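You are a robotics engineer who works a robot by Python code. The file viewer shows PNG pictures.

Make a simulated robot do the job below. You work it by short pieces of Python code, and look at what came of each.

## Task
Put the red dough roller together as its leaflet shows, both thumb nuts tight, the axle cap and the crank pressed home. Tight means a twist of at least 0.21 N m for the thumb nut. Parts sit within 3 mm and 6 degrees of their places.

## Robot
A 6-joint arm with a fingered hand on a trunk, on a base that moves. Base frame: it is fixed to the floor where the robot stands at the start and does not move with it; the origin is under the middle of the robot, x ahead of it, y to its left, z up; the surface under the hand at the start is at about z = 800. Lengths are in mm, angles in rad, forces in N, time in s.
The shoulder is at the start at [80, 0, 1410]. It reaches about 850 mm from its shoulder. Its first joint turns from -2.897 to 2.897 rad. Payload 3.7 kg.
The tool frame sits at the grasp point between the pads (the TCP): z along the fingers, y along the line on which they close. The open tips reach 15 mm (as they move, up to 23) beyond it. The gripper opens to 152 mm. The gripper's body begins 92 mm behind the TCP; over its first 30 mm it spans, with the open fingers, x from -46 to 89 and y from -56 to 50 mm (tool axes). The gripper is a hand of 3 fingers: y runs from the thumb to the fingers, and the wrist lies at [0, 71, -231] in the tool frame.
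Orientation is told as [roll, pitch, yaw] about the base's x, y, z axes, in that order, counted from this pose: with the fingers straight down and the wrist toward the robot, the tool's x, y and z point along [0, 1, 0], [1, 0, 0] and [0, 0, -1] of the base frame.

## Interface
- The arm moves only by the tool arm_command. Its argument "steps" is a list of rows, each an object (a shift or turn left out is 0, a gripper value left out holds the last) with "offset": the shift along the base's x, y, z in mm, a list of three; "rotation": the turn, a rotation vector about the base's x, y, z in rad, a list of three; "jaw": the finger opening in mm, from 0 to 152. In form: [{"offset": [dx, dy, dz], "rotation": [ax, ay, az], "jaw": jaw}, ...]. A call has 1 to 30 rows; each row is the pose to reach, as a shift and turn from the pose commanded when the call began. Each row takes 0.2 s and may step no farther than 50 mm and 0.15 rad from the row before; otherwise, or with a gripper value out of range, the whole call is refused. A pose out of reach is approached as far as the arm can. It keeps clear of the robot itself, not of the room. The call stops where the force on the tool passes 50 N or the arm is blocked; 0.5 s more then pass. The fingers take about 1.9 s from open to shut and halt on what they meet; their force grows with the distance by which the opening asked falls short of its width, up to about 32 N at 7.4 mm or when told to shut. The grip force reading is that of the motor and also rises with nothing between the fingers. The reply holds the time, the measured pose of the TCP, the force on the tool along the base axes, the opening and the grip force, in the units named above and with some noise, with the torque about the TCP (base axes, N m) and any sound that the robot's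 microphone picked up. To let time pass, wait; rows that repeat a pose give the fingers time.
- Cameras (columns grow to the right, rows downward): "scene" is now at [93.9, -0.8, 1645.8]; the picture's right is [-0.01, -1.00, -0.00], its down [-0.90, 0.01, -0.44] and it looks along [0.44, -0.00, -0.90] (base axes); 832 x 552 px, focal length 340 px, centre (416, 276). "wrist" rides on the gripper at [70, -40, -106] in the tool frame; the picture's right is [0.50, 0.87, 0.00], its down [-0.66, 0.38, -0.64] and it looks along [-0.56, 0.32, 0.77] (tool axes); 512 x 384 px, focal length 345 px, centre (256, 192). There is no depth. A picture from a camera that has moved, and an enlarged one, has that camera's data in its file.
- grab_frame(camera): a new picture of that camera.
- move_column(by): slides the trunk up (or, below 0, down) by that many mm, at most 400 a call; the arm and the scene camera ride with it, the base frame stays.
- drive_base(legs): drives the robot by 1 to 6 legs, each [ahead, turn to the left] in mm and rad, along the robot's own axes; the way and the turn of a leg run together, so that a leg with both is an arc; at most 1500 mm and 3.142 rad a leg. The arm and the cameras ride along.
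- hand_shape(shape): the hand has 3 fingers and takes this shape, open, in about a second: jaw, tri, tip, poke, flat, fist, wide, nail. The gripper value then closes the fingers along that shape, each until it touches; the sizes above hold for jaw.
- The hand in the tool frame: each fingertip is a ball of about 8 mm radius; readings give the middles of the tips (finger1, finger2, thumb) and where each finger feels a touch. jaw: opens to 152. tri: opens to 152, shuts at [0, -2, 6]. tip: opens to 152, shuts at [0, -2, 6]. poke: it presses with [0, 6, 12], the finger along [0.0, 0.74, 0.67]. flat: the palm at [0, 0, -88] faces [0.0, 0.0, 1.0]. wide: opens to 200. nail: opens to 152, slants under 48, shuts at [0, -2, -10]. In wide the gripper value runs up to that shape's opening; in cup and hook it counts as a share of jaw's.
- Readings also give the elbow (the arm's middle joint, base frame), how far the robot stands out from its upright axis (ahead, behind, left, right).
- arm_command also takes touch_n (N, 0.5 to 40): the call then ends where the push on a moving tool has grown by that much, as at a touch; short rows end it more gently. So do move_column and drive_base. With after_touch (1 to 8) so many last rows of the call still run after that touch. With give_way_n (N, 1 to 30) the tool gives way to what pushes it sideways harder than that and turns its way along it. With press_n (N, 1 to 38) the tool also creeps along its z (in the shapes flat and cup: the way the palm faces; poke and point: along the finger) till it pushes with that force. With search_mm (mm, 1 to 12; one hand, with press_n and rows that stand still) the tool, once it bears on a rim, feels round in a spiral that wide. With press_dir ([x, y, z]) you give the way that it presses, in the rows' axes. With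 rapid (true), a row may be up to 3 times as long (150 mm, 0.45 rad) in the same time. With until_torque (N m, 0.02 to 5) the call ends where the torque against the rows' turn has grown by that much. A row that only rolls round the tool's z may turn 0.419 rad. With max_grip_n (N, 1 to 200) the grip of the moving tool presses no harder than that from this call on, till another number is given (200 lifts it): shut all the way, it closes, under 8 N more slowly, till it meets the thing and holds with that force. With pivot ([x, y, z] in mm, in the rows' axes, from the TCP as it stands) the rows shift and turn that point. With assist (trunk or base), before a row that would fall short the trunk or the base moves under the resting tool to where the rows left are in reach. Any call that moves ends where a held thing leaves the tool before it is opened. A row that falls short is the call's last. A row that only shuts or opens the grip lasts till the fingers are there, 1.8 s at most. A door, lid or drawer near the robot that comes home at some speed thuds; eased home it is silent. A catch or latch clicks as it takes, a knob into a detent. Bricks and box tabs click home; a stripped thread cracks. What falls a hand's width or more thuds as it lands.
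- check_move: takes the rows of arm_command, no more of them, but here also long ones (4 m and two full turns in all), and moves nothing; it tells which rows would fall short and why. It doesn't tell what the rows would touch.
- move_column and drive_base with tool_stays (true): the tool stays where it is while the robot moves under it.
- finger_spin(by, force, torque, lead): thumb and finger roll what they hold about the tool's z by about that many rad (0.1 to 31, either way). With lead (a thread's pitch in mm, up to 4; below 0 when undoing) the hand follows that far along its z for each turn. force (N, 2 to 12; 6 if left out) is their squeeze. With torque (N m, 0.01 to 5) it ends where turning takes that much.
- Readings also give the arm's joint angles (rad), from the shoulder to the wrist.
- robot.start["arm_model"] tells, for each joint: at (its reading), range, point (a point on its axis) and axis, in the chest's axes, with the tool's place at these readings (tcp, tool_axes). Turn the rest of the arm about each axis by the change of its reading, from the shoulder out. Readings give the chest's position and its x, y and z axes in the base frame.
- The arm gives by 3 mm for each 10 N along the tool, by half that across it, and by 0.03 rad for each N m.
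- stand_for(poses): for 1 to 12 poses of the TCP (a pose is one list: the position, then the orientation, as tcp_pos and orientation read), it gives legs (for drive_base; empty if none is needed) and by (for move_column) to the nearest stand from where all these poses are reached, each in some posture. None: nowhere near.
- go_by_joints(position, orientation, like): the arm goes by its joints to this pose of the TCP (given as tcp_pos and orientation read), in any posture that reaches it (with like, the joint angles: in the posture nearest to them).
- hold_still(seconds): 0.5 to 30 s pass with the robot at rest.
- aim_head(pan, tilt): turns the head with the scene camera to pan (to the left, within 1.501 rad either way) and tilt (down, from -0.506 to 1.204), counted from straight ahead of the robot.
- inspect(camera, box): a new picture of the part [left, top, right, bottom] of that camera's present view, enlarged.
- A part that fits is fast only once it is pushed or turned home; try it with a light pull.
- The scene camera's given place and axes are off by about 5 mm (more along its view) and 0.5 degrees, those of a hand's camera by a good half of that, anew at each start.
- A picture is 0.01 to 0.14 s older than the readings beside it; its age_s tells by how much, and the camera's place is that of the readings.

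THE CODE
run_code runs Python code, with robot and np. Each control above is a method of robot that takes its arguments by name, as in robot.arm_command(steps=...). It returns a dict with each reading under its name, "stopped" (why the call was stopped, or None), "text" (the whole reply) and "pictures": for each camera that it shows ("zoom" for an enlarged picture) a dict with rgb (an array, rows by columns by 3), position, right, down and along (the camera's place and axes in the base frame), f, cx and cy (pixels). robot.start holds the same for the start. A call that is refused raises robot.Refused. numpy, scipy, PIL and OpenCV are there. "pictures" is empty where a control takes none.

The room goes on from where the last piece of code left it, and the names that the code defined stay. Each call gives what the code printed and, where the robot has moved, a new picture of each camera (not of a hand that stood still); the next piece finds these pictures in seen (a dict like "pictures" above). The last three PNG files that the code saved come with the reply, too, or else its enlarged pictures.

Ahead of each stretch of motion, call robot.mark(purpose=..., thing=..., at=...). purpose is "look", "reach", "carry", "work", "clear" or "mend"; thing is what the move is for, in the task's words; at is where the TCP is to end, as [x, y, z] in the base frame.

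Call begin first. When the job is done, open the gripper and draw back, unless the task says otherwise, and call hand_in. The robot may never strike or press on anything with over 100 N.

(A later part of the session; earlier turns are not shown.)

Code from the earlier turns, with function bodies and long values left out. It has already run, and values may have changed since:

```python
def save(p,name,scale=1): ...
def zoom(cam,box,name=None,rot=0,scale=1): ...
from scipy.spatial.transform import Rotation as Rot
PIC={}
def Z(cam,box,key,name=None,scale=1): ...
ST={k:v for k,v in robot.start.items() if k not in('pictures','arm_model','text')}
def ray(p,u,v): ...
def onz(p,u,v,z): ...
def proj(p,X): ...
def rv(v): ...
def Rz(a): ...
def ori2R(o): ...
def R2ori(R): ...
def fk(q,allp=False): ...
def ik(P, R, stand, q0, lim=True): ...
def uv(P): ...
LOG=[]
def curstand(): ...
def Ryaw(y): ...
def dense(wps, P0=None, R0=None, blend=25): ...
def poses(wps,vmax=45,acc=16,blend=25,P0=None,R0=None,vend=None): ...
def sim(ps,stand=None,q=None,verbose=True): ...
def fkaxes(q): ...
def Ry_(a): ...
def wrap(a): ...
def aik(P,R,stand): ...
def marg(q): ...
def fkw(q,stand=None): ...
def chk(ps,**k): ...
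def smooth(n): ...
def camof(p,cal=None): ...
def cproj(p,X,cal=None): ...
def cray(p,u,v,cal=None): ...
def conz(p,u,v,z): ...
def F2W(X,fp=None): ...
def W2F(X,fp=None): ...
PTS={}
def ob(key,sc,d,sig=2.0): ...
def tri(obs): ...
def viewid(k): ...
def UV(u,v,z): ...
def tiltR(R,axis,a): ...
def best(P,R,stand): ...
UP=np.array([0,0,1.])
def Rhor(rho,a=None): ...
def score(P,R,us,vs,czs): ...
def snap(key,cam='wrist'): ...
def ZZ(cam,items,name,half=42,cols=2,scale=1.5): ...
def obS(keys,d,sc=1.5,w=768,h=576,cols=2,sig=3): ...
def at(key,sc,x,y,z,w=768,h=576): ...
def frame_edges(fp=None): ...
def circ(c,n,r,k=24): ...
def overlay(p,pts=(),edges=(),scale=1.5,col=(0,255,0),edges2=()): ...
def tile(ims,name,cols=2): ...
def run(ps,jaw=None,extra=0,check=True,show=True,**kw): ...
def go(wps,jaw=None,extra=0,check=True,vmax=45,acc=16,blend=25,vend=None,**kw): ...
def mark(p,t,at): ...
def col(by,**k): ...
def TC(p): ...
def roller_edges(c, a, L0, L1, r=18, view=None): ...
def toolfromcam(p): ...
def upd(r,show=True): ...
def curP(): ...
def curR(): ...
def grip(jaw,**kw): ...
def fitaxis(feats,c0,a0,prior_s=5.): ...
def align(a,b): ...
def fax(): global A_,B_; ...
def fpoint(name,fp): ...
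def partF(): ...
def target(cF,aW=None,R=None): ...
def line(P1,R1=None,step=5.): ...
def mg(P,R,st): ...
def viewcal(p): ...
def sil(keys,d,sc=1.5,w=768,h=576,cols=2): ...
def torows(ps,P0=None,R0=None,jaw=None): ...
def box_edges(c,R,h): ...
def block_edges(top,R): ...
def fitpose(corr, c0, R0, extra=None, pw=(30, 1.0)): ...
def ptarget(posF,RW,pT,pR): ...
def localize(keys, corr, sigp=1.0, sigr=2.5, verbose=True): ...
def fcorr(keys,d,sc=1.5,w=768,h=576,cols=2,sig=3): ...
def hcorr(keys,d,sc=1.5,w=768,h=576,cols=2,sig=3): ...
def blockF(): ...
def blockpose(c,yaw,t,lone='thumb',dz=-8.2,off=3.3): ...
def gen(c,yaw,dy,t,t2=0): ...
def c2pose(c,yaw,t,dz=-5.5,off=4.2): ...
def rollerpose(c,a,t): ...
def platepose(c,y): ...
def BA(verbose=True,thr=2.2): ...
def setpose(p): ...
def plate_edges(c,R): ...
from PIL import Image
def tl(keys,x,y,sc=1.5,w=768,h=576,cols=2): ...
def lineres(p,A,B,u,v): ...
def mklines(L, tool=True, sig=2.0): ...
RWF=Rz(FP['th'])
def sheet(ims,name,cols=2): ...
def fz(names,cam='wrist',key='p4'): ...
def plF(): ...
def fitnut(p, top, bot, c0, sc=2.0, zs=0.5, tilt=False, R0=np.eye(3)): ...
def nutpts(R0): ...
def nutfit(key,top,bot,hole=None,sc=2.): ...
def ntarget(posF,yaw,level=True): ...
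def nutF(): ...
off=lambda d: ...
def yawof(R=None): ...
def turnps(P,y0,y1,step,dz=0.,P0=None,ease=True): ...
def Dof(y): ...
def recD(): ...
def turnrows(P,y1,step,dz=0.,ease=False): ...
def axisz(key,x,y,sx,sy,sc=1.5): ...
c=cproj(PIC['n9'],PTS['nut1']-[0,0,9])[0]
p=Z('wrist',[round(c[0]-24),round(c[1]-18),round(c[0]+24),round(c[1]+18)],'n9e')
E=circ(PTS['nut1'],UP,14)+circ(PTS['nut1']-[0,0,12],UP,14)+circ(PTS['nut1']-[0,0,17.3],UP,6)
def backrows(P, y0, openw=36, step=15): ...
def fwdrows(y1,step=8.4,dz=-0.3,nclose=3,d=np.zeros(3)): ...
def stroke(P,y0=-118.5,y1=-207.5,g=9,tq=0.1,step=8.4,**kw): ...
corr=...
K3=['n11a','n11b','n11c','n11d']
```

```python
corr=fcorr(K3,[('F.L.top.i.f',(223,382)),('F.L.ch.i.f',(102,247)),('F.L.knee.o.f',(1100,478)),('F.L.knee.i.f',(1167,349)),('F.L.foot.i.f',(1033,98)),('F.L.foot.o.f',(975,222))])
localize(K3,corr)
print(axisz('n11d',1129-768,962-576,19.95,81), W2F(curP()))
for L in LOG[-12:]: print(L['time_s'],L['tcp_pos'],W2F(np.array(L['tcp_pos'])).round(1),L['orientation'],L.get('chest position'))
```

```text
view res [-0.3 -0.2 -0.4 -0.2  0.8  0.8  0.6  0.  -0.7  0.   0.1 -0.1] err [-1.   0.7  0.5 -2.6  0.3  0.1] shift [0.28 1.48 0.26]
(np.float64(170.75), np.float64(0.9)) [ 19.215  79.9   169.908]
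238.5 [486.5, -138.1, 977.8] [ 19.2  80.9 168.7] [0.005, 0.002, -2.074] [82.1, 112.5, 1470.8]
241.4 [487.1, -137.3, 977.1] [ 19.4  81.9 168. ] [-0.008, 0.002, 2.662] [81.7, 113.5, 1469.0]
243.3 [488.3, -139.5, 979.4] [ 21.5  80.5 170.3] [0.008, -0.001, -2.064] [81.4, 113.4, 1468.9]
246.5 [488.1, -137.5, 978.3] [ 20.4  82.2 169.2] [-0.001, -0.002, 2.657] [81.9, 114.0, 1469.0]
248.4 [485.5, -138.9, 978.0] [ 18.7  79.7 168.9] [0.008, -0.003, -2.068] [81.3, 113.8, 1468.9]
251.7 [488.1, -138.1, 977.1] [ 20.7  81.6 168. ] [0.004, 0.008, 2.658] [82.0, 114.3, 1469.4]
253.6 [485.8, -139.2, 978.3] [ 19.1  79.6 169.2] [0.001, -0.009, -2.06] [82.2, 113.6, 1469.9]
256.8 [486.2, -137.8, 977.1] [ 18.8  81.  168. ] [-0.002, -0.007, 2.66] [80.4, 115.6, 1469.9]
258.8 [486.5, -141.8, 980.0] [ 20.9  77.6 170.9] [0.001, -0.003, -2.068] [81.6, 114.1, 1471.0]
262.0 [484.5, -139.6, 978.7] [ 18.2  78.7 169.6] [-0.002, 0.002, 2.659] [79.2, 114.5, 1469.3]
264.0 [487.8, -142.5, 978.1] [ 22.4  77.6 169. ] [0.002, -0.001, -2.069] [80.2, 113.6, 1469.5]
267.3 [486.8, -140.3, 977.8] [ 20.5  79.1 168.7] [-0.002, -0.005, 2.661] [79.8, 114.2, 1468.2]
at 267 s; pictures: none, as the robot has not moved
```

```python
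LD=np.array([[.866,.5],[-.866,.5],[0,-1.]])
def tipc():
    T=np.array(ST['fingertips'])[:,:2]; rr=(T*LD).sum(1); return np.r_[(2/3)*(rr[:,None]*LD).sum(0),0]
def cstroke(gain=0.7,dz=0.,**kw):
    d=gain*(curR()@tipc()+0.12*np.array(ST['contact_force'])); d[2]=dz; print('corr',d.round(1))
    return stroke(curP()+d,**kw)
for k in range(4):
    r=cstroke(dz=0.2)
    if r['stopped'] or r['wrist_torque'][2]>0.1: break
```

```text
corr [ 1.  -0.1  0.2]
back 269.2 None [ 22.6  80.8 169.7] -118.2 [-0.3, 0.2, 0.0]
t 272.5 stop: None | P [ 486.8 -141.1  979.9] ori [0.003 0.001 2.656] F [-5.0, -1.6, 0.1] T [0.02, -0.02, 0.05] w 21.7 gf 9.3
    {'touch': [[9.5, 7.6, 5.8], [-14.7, 7.0, 6.0], [-1.8, -14.2, 6.2]], "joints allow a turn about the tool's z of": [0.0, -1.571]}
   [[14.7, 7.9, 5.4], [-18.9, 10.9, 6.4], [-0.2, -19.1, 6.2]] [ 20.9  78.4 170.8] -207.8
corr [0.5 1.7 0.2]
back 274.4 None [ 22.   81.  171.2] -118.1 [0.7, -0.5, -0.5]
t 277.6 stop: None | P [ 489.  -140.4  978. ] ori [-0.001  0.004  2.652] F [-1.9, -1.2, 0.4] T [-0.04, 0.04, 0.05] w 22.0 gf 8.9
    {'touch': [[12.0, 5.3, 5.8], [-13.1, 8.6, 6.4], [-0.1, -12.7, 5.9]], "joints allow a turn about the tool's z of": [0.0, -1.571]}
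   [[16.7, 10.2, 6.0], [-18.0, 9.9, 5.9], [0.0, -18.3, 6.3]] [ 22.5  80.  169. ] -208.1
corr [-0.7  0.6  0.2]
back 279.5 None [ 20.1  83.3 170.1] -118.0 [0.2, 0.1, -0.4]
t 282.7 stop: None | P [ 487.6 -138.8  978.3] ori [ 0.    -0.     2.656] F [-1.7, -1.2, -0.2] T [0.03, 0.05, 0.05] w 20.6 gf 9.2
    {'touch': [[11.8, 7.2, 6.0], [-12.7, 6.7, 6.7], [-0.4, -12.9, 5.2]], "joints allow a turn about the tool's z of": [0.0, -1.571]}
   [[16.5, 10.3, 5.3], [-16.9, 10.3, 6.2], [0.2, -18.5, 6.2]] [ 20.6  80.8 169.2] -207.8
corr [-0.5  0.3  0.2]
back 285.5 None [ 20.2  82.1 169.5] -118.4 [0.3, 0.0, -0.4]
t 288.8 stop: None | P [ 488.9 -138.9  979.2] ori [0.001 0.006 2.658] F [2.1, -2.3, 0.1] T [-0.05, -0.05, 0.02] w 21.3 gf 9.2
    {'touch': [[12.3, 7.2, 6.1], [-12.4, 6.9, 5.9], [0.3, -13.0, 6.1]], "joints allow a turn about the tool's z of": [0.0, -1.571]}
   [[17.1, 9.7, 6.6], [-16.6, 10.1, 6.1], [-0.3, -17.6, 6.2]] [ 21.8  81.3 170.1] -207.7
at 289 s; pictures: scene, wrist
```

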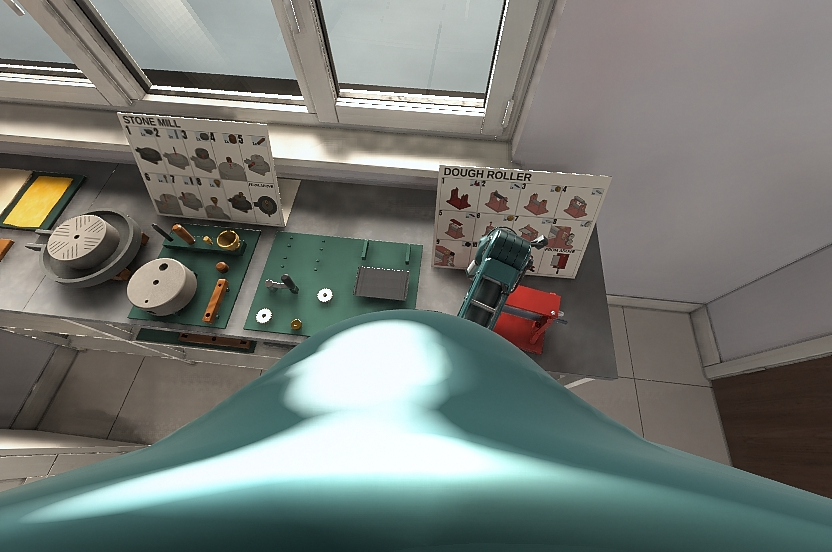

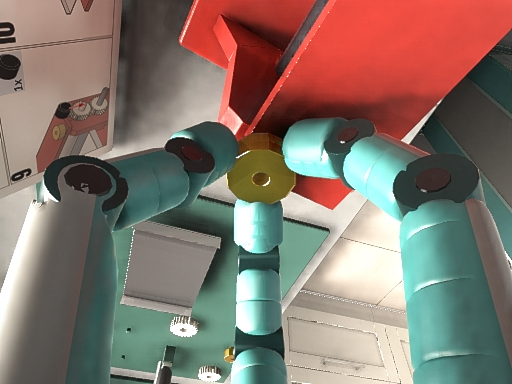

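```python
snap('n12')
K3=['n12a','n12b','n12c','n12d']
ZZ('wrist',dict(zip(K3,[(258,110),(230,36),(340,36),(258,168)])),'b.png',half=48)
```

```text
at 289 s; pictures: b.png
```

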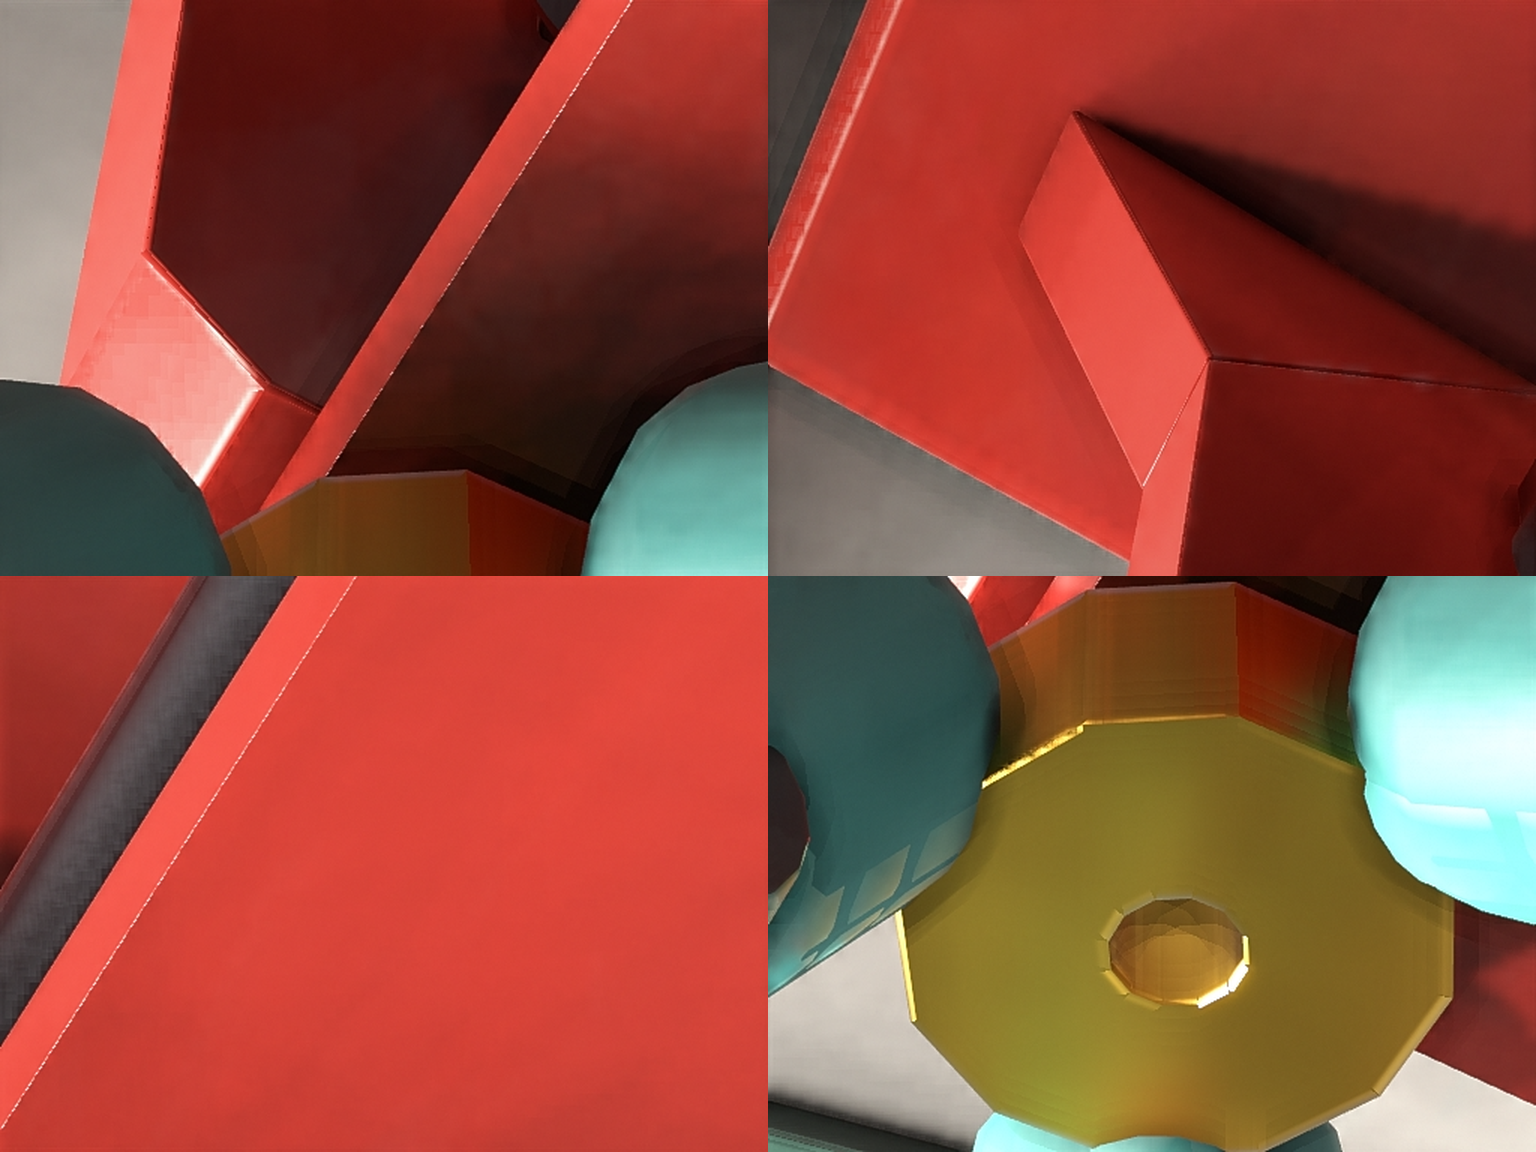

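```python
corr=fcorr(K3,[('F.L.top.i.f',(269,383)),('F.L.ch.i.f',(148,251)),('F.L.knee.o.f',(1142,488)),('F.L.knee.i.f',(1210,358)),('F.L.foot.i.f',(1077,111)),('F.L.foot.o.f',(1019,236))])
localize(K3,corr)
print(axisz('n12d',1178-768,950-576,19.95,81), W2F(curP()))
for k in range(3):
    r=cstroke(dz=0.2)
    if r['stopped'] or r['wrist_torque'][2]>0.1: break
```

```text
view res [-0.1  0.  -0.2 -0.8  1.   0.8  0.7  0.4 -0.9  0.2 -0.3 -0.4] err [ 0.5 -0.3  0.4 -1.9  0.8 -0.1] shift [-0.63 -0.14 -0.38]
(np.float64(169.8), np.float64(1.6)) [ 21.138  81.143 169.733]
corr [-0.7  0.1  0.2]
back 290.6 None [ 20.8  81.1 168.8] -118.2 [-0.1, 0.8, 0.1]
t 293.9 stop: None | P [ 488.4 -138.9  978.6] ori [ 0.004 -0.005  2.662] F [-0.5, -1.0, 0.3] T [0.0, 0.0, 0.04] w 24.5 gf 8.8
    {'touch': [[11.5, 6.4, 6.0], [-12.0, 5.8, 6.2], [1.3, -13.7, 4.7]], "joints allow a turn about the tool's z of": [0.0, -1.571]}
   [[17.2, 10.5, 5.8], [-17.5, 10.2, 5.4], [0.1, -18.6, 5.2]] [ 21.3  81.1 169.6] -207.5
corr [-0.7  0.3  0.2]
back 295.8 None [ 18.8  81.4 169. ] -118.2 [0.0, -0.3, -0.3]
t 299.2 stop: None | P [ 488.5 -137.7  979. ] ori [-0.004  0.003  2.657] F [2.8, 1.0, 0.0] T [0.0, 0.0, 0.08] w 24.3 gf 9.2
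    {'touch': [[11.7, 7.9, 5.8], [-12.5, 6.2, 6.1], [0.9, -13.4, 5.5]], "joints allow a turn about the tool's z of": [0.0, -1.571]}
   [[16.3, 10.1, 5.9], [-17.1, 10.3, 5.8], [-0.3, -19.5, 6.7]] [ 20.8  82.2 169.9] -207.8
corr [0.4 0.4 0.2]
back 301.1 None [ 20.   83.  169.4] -118.5 [-0.5, 0.1, 0.0]
t 303.6 stop: stopped in row 8: the torque grew by the amount asked; the commanded pose is now the measured one | P [ 488.3 -136.9  976.7] ori [-0.002 -0.    -2.64 ] F [2.3, 0.1, 0.2] T [-0.02, -0.02, 0.03] w 23.1 gf 8.9
    {'touch': [[13.3, 7.3, 5.9], [-10.7, 6.9, 5.2], [-0.3, -12.5, 6.0]], "joints allow a turn about the tool's z of": [0.873, -0.524], 'stopped in row 8': 'the torque grew by the amount asked; the commanded pose is now the measured one'}
   [[17.3, 10.4, 6.0], [-15.4, 8.5, 5.6], [-0.8, -18.5, 6.2]] [ 20.3  82.8 167.6] -151.3
at 304 s; pictures: scene, wrist
```

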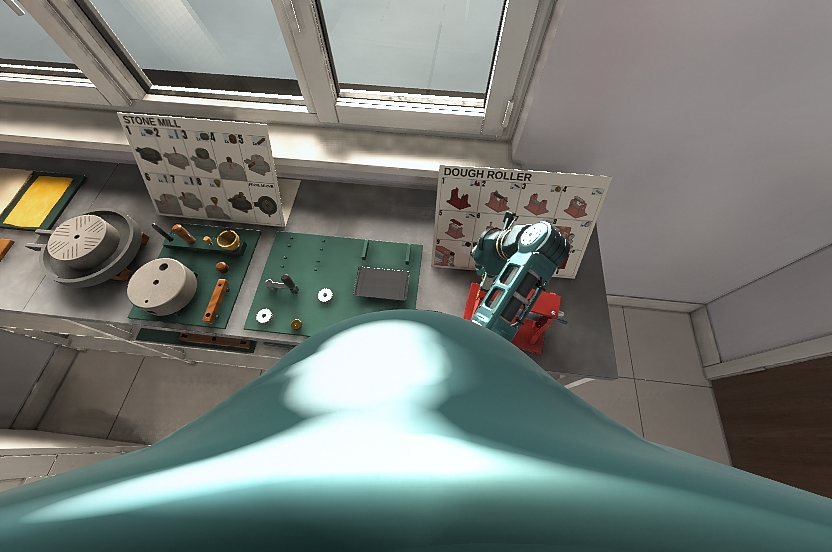

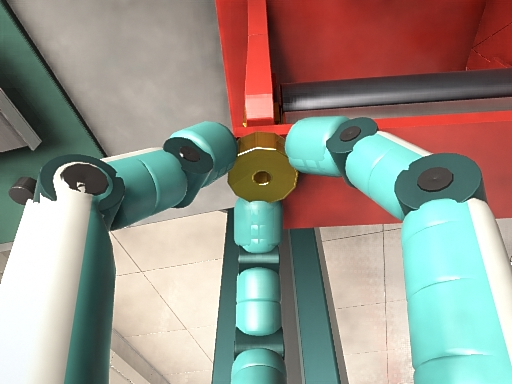

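```python
mark('work','thumb nut',curP())
def tighten(g=18,tq=0.27,ymin=-207):
    n=min(27,int((yawof()-ymin)/2.0))
    rows=[{'offset':[0,0,-0.02*k],'rotation':[0,0,-0.002*k],'jaw':0.} for k in range(1,4)]+[{'offset':[0,0,-0.06],'rotation':[0,0,-0.035*k]} for k in range(1,n+1)]
    y=yawof(); r=upd(robot.arm_command(steps=rows,max_grip_n=g,until_torque=tq)); print(y,'->',yawof(),r['fingertips']); return r
Z('wrist',[258-64,168-48,258+64,168+48],'n13z')
r=tighten()
Z('wrist',[258-64,168-48,258+64,168+48],'n14z')
sheet([overlay(PIC[k],scale=1.5) for k in ('n13z','n14z')],'a.png')
```

```text
t 310.0 stop: None | P [ 489.1 -137.   976.5] ori [-0.    -0.001  2.703] F [2.7, -2.9, -0.3] T [-0.02, -0.02, 0.26] w 23.3 gf 18.1
    {'touch': [[12.8, 8.1, 6.8], [-11.4, 5.7, 4.7], [0.6, -13.2, 5.8]], "joints allow a turn about the tool's z of": [0.0, -1.571]}
-151.28106419442017 -> -205.10279268829657 [[17.3, 10.4, 6.0], [-15.4, 8.5, 5.6], [-0.8, -18.5, 6.2]]
at 310 s; pictures: scene, wrist, a.png
```

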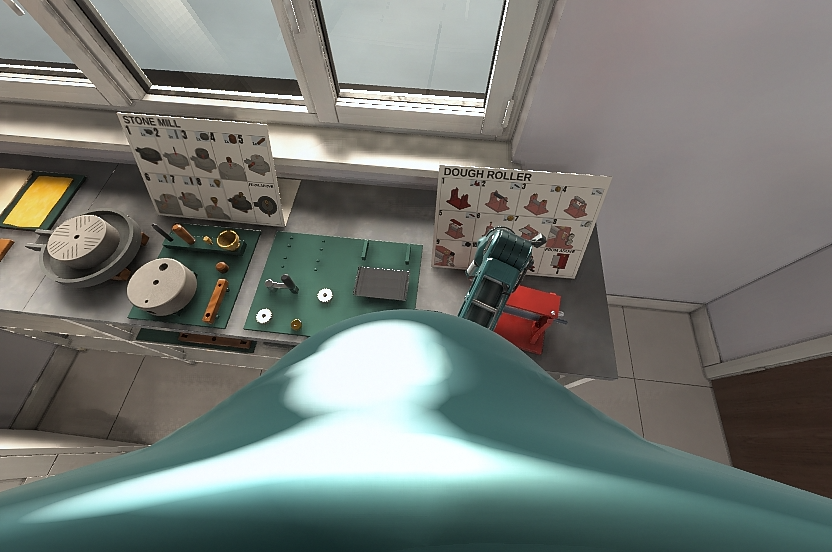

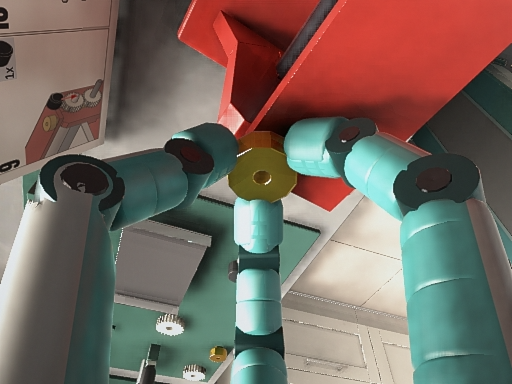

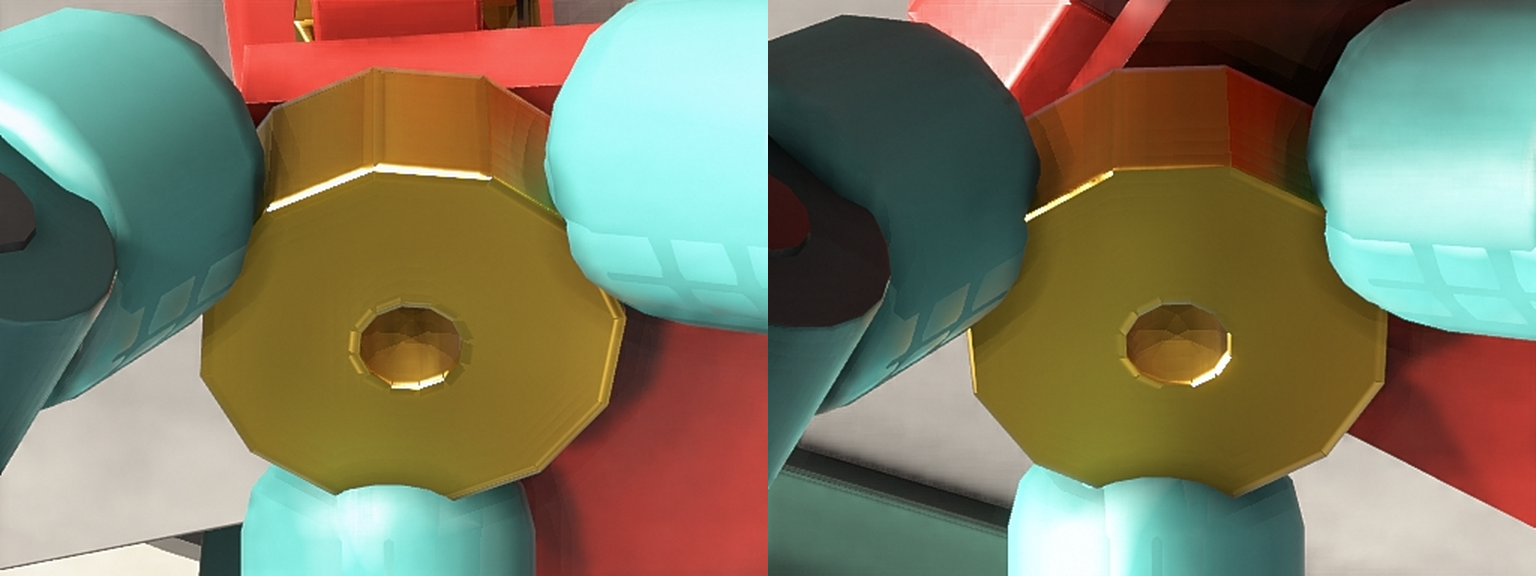

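```python
print([robot.grab_frame(camera='wrist').get('wrist_torque') for _ in range(4)])
d=0.7*(curR()@tipc()+0.12*np.array(ST['contact_force'])); d[2]=0.8
r=upd(robot.arm_command(steps=backrows(curP()+d,yawof()+2+30+0))); 
def tighten2(g=22,tq=0.32,ymin=-209,rate=0.045):
    n=min(26,int((yawof()-ymin)/np.degrees(rate)))
    rows=[{'offset':[0,0,-0.02*k],'rotation':[0,0,-0.002*k],'jaw':0.} for k in range(1,5)]+[{'offset':[0,0,-0.08],'rotation':[0,0,-rate*k]} for k in range(1,n+1)]
    y=yawof(); r=upd(robot.arm_command(steps=rows,max_grip_n=g,until_torque=tq)); print(y,'->',yawof(),r['fingertips']); return r
Z('wrist',[258-64,168-48,258+64,168+48],'n15z')
r=tighten2()
Z('wrist',[258-64,168-48,258+64,168+48],'n16z')
sheet([overlay(PIC[k],scale=1.5) for k in ('n15z','n16z')],'a.png')
```

```text
[None, None, None, None]
t 311.5 stop: None | P [ 486.7 -137.7  978.9] ori [-0.002 -0.001 -3.024] F [-0.4, -0.9, 0.6] T [-0.01, 0.0, -0.03] w 34.7 gf 0.1
    {"joints allow a turn about the tool's z of": [0.524, -0.873]}
t 315.6 stop: stopped in row 15: the torque grew by the amount asked; the commanded pose is now the measured one | P [ 488.2 -137.6  978.6] ori [-0.004  0.003  2.854] F [0.0, 0.2, -0.3] T [0.01, 0.01, 0.19] w 20.7 gf 22.2
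    {'touch': [[12.4, 7.5, 6.3], [-11.2, 5.6, 6.0], [0.4, -12.2, 6.5]], "joints allow a turn about the tool's z of": [0.175, -1.396], 'stopped in row 15': 'the torque grew by the amount asked; the commanded pose is now the measured one'}
-173.24523253945574 -> -196.49243210907125 [[17.8, 10.4, 5.9], [-14.8, 9.0, 6.4], [-0.4, -18.1, 5.8]]
at 316 s; pictures: scene, wrist, a.png
```

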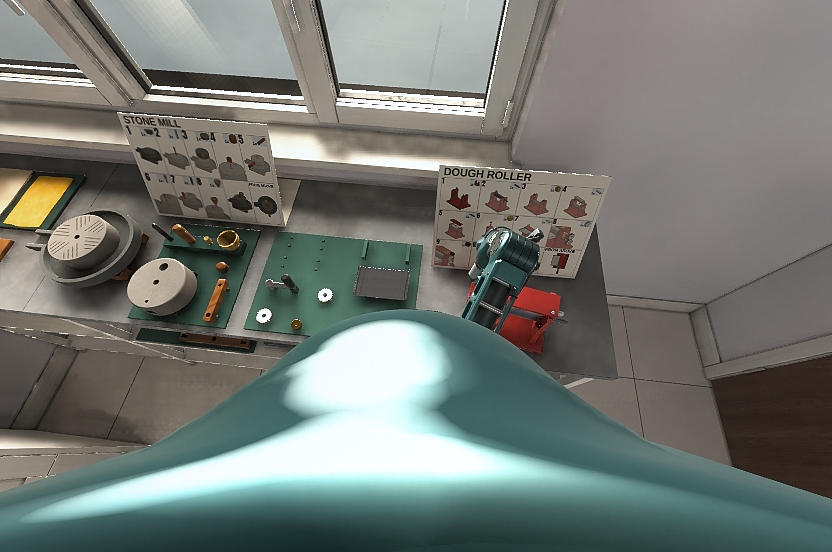

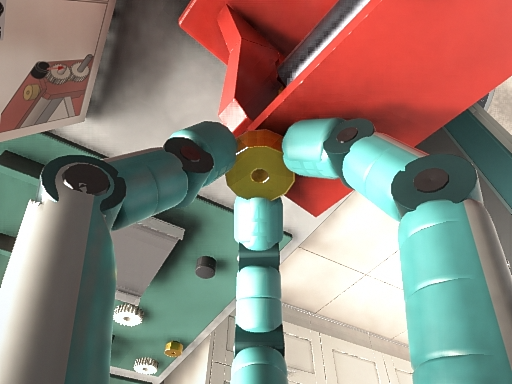

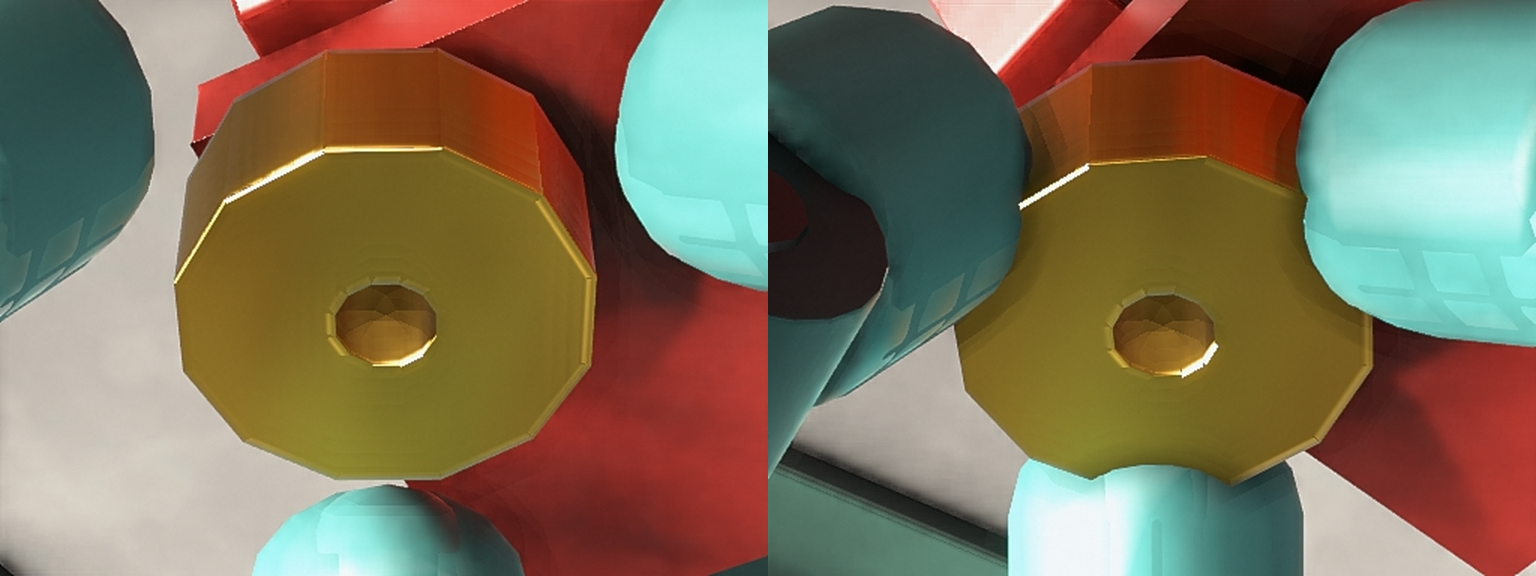

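```python
st=curstand()
print([(y,mg(F2W((-19.95,-81,172)),Ryaw(np.radians(y)),st)) for y in range(-130,-250,-10)])
Rn=Ryaw(np.radians(-105))
Pn=PTS['nut1']+[0,0,36]
P0=curP();R0=curR()
wp=[(P0+[0,0,30],R0),(UV(450,220,985),Ryaw(np.radians(-150))),(Pn+[0,0,45],Rn),(Pn,Rn)]
ps=poses(wp,vmax=46,acc=15,blend=40)
print(len(ps),[tuple(int(x) for x in uv(p[0])) for p in ps],[mg(p[0],p[1],curstand())[0] for p in ps])
mark('clear','thumb nut',P0+[0,0,30])
r=upd(robot.arm_command(steps=[{'jaw':42.}]))
mark('reach','thumb nut',PTS['nut1'])
r=run(poses(wp,vmax=46,acc=15,blend=40),extra=1); print(r['fingertips'])
snap('m0')
c=cproj(PIC['m0'],PTS['nut1']-[0,0,6])[0]; print(c)
p=Z('wrist',[round(c[0]-48),round(c[1]-36),round(c[0]+48),round(c[1]+36)],'m0z')
overlay(p,edges=circ(PTS['nut1'],UP,14),pts=[PTS['nut1']],scale=2).save('a.png')
```

```text
[(-130, (-0.06, 1.33, 1.4)), (-140, (0.03, 1.39, 1.5)), (-150, (0.12, 1.46, 1.7)), (-160, (0.21, 1.52, 1.8)), (-170, (0.31, 1.57, 1.9)), (-180, (0.4, 1.63, 2.1)), (-190, (0.49, 1.67, 2.2)), (-200, (0.57, 1.71, 2.4)), (-210, (0.42, 1.75, 2.6)), (-220, (0.24, 1.77, 2.8)), (-230, (0.04, 1.78, 3.0)), (-240, (-0.12, 1.79, -3.1))]
16 [(507, 8, 992), (501, 28, 1003), (492, 62, 1002), (483, 96, 998), (474, 131, 994), (464, 165, 991), (455, 200, 986), (445, 240, 979), (435, 281, 967), (425, 322, 956), (416, 363, 944), (406, 404, 933), (396, 445, 922), (387, 481, 902), (385, 492, 878), (385, 492, 863)] [0.23, 0.25, 0.3, 0.35, 0.4, 0.43, 0.47, 0.49, 0.51, 0.52, 0.55, 0.59, 0.64, 0.72, 0.79, 0.82]
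t 316.8 stop: None | P [ 487.8 -137.6  978.1] ori [-0.002  0.006  2.844] F [-0.3, -0.2, 0.3] T [-0.03, -0.02, 0.02] w 41.6 gf 0.1
    {'mean force': [-0.36, 0.02, 0.24], "joints allow a turn about the tool's z of": [0.175, -1.396]}
t 320.4 stop: None | P [510.  361.6 863.8] ori [-0.003 -0.001 -1.834] F [0.0, 0.4, -0.3] T [0.01, -0.02, 0.01] w 41.6 gf 0.1
    {"joints allow a turn about the tool's z of": [0.524, -1.396]}
[[25.9, 15.2, 5.6], [-25.9, 15.6, 6.5], [0.5, -28.5, 6.5]]
[261.234 123.863]
at 320 s; pictures: scene, wrist, a.png
```

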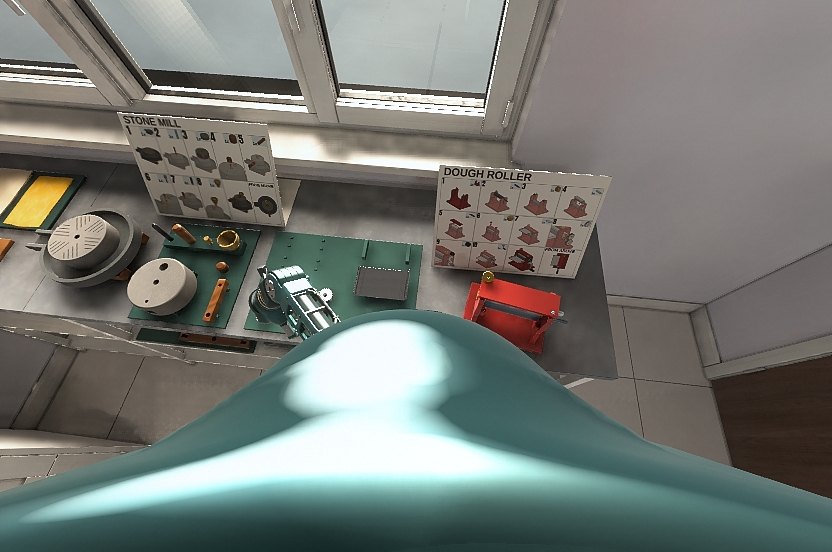

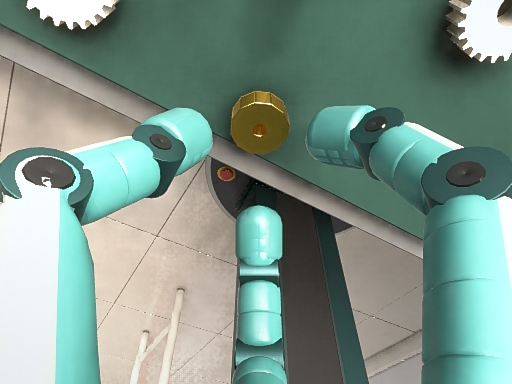

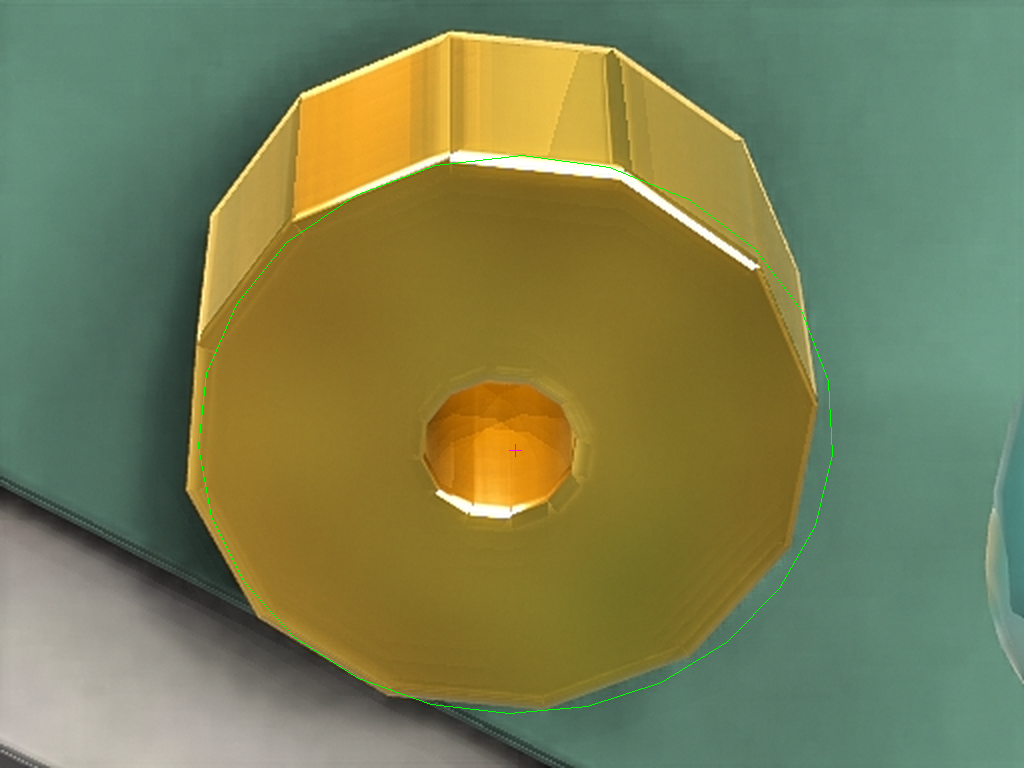

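```python
top=dict(enumerate([(450,156),(621,172),(760,264),(817,400),(790,548),(692,657),(547,707),(389,694),(258,615),(188,489),(198,343),(293,221)]))
bot={0:(451,31),1:(613,48),2:(741,138),3:(798,270),11:(301,95),10:(211,216)}
cN,rN,aN,hN,_=fitnut(PIC['m0z'],top,bot,PTS['nut1'],zs=1.0)
th=curR()@[0,-1,0]; offs=(np.degrees(np.arctan2(th[1],th[0])-aN))%30-15
print(cN,rN,hN,offs)
Rg=Ryaw(np.radians(yawof()-offs))
Pg=cN+[0,0,0.5]-Rg@np.array([0,-0.5,0])
mark('reach','thumb nut',Pg)
ps=poses([(Pg+[0,0,12],Rg),(Pg,Rg)],vmax=18,acc=9,blend=8)
r=run(ps,jaw=(1,37),extra=1); print(r['fingertips'], curR().T@(cN-curP()))
r=upd(robot.arm_command(steps=[{'jaw':0.}]*2,max_grip_n=7)); print(r['fingertips'])
p=Z('wrist',[258-64,168-48,258+64,168+48],'m2z')
Image.fromarray(p['rgb']).resize((1024,768),Image.LANCZOS).save('a.png')
```

```text
res [-0.3 -0.4  0.4 -0.1 -0.8  0.2  0.1  0.9  0.2 -1.  -0.5 -0.8 -0.6  0.3  0.2  0.1  0.6  0.4 -0.   0.3 -0.2  0.5 -0.4 -0.4 -0.2  0.1  0.3 -0.1  0.3 -0.1  0.3
  0.5  0.3 -0.2  0.4 -0.3 -0.   0.   0. ]
[510.626 360.861 827.9  ] 14.031353526517657 12.011860318445315 6.112837689901596
t 321.6 stop: None | P [510.8 359.2 828.3] ori [ 0.002 -0.002 -1.935] F [0.2, 0.2, 0.6] T [0.03, 0.06, -0.02] w 37.3 gf 0.1
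    {"joints allow a turn about the tool's z of": [0.349, -1.047]}
[[23.4, 13.2, 5.7], [-23.1, 13.2, 5.5], [0.5, -27.2, 6.0]] [-0.762 -1.541  0.422]
t 322.8 stop: None | P [510.7 359.3 828.6] ori [ 0.003 -0.002 -1.935] F [0.0, -0.5, 0.1] T [0.0, 0.0, 0.02] w 23.4 gf 4.8
    {'mean force': [-0.17, -0.04, 0.26], 'touch': [[11.9, 7.5, 5.5], [-11.4, 6.9, 5.7], [0.1, -14.3, 5.9]], "joints allow a turn about the tool's z of": [0.349, -1.047]}
[[15.7, 10.4, 6.0], [-17.2, 10.2, 6.0], [-0.4, -20.4, 6.0]]
at 323 s; pictures: scene, wrist, a.png
```

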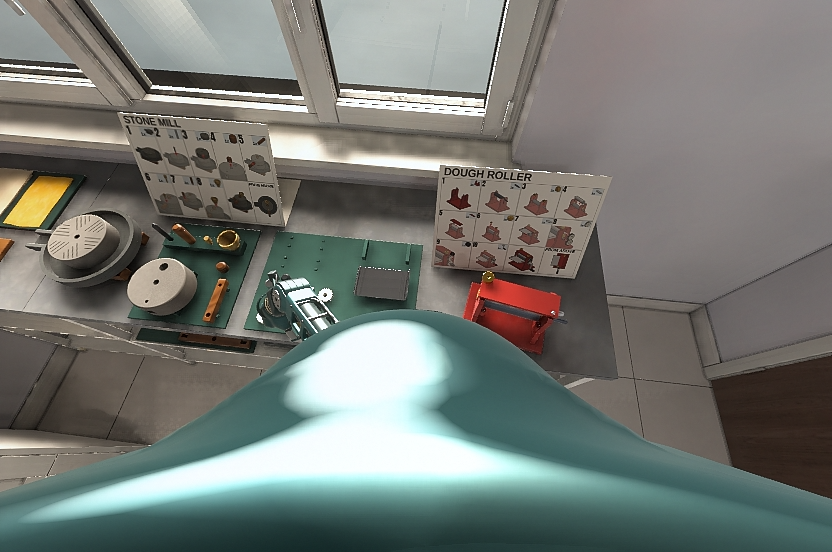

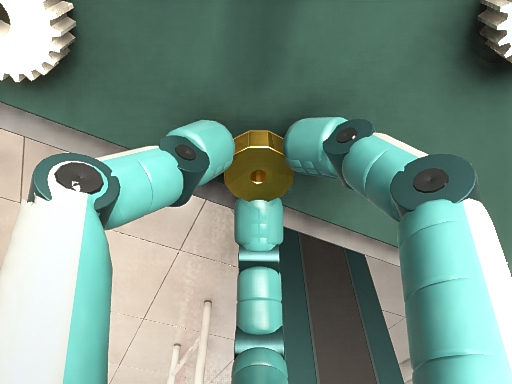

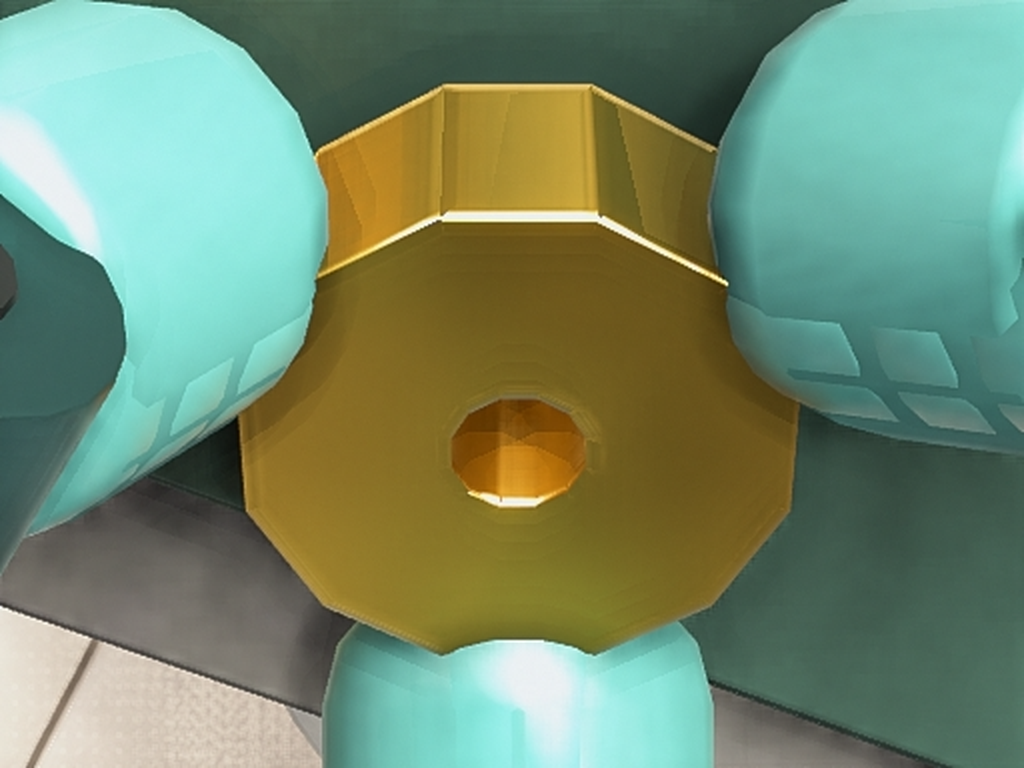

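```python
nT,nR=nutfit('m2z',{0:(441,215),1:(599,215),4:(791,510),5:(714,604),8:(326,604),9:(246,510)},{0:(443,85),1:(592,85),11:(318,152)},hole=(518,449))
yR=np.radians(-149)
P1,R1=ntarget((-19.95,-81,161.3+17.3+11),yR,level=False)
P0=curP();R0=curR()
wp=[(P0+[0,0,75],R0),(UV(440,200,975),Ryaw(np.radians(-135))),(UV(440,30,1005),Ryaw(np.radians(-149))),(P1+[0,0,7],R1),(P1,R1)]
ps=poses(wp,vmax=46,acc=14,blend=50,vend=9)
print(P1,len(ps),[tuple(int(x) for x in uv(p[0])) for p in ps],[mg(p[0],p[1],curstand())[0] for p in ps])
mark('carry','thumb nut',F2W((-19.95,-81,174)))
r=run(ps,extra=1)
snap('m3')
overlay(PIC['m3'],edges=frame_edges(),edges2=plate_edges(F2W((0,0,152.5)),RWF),scale=2.5).save('a.png')
```

```text
res [-0.2  0.1 -0.1 -0.1 -0.1 -0.7 -0.6  0.2 -0.2  0.7  0.4  0.   0.3  0.1 -0.2 -0.1  0.5 -0.8  0.3  0.6] sd [0.259 0.155 0.421 0.009 0.01  0.006]
[ 0.833 -0.201 -0.21 ] [0.219 0.71  0.046]
[ 376.604 -263.201  998.464] 19 [(385, 491, 842), (385, 490, 870), (390, 468, 904), (397, 427, 919), (405, 383, 929), (414, 340, 940), (422, 296, 951), (430, 253, 961), (437, 209, 972), (440, 165, 981), (440, 120, 989), (440, 75, 996), (440, 30, 1002), (439, -14, 1005), (438, -59, 1005), (437, -94, 1005), (437, -121, 1004), (436, -139, 1004), (436, -143, 998)] [0.76, 0.69, 0.62, 0.61, 0.63, 0.63, 0.56, 0.48, 0.4, 0.33, 0.26, 0.2, 0.15, 0.1, 0.07, 0.05, 0.05, 0.05, 0.06]
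t 327.3 stop: None | P [ 376.6 -263.   998.6] ori [ 0.001  0.005 -2.6  ] F [-0.1, -0.1, -0.1] T [0.04, -0.04, 0.02] w 23.4 gf 7.2
    {'touch': [[12.4, 6.7, 5.6], [-11.5, 6.1, 6.3], [0.3, -14.0, 6.6]], "joints allow a turn about the tool's z of": [1.396, 0.0]}
at 327 s; pictures: scene, wrist, a.png
```

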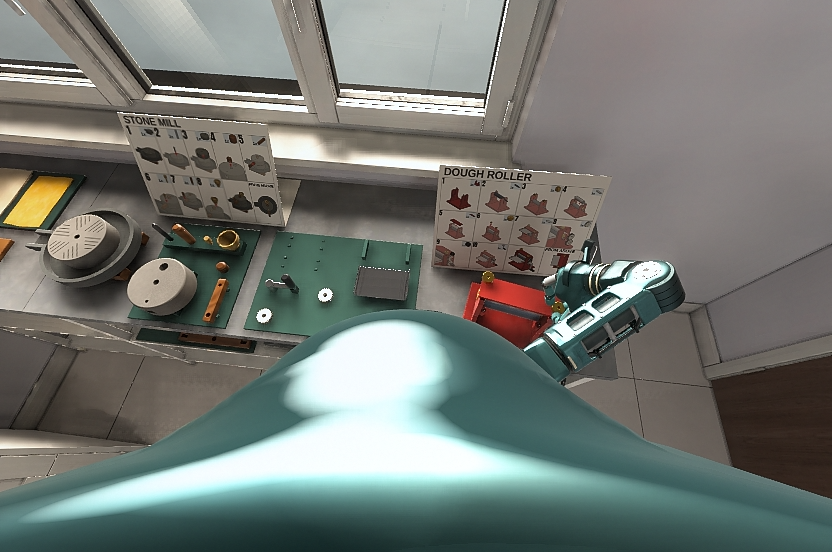

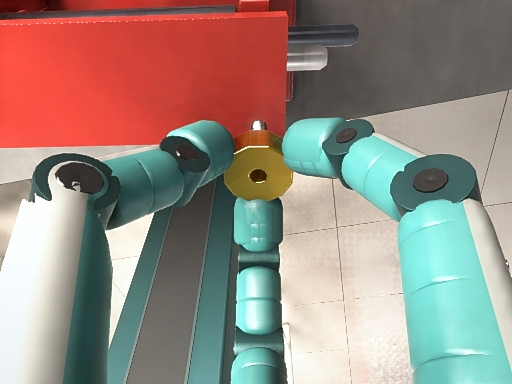

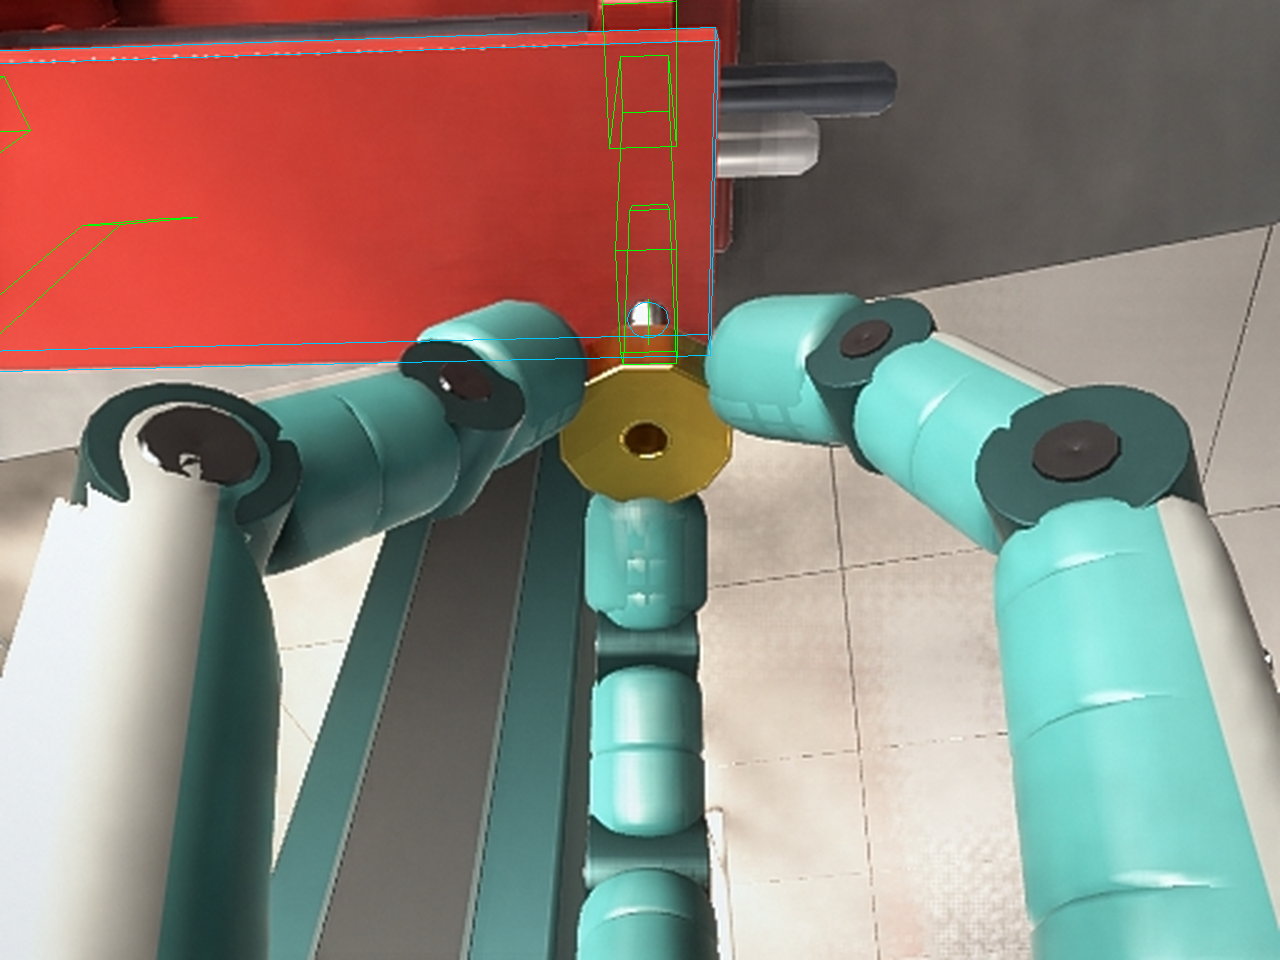

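```python
K3=['m3a','m3b','m3c','m3d']
ZZ('wrist',dict(zip(K3,[(258,120),(262,30),(325,45),(258,160)])),'b.png',half=48)
sheet([overlay(PIC[k],edges=frame_edges(),edges2=plate_edges(F2W((0,0,152.5)),RWF),scale=1.5) for k in K3],'a.png')
```

```text
at 327 s; pictures: b.png, a.png
```

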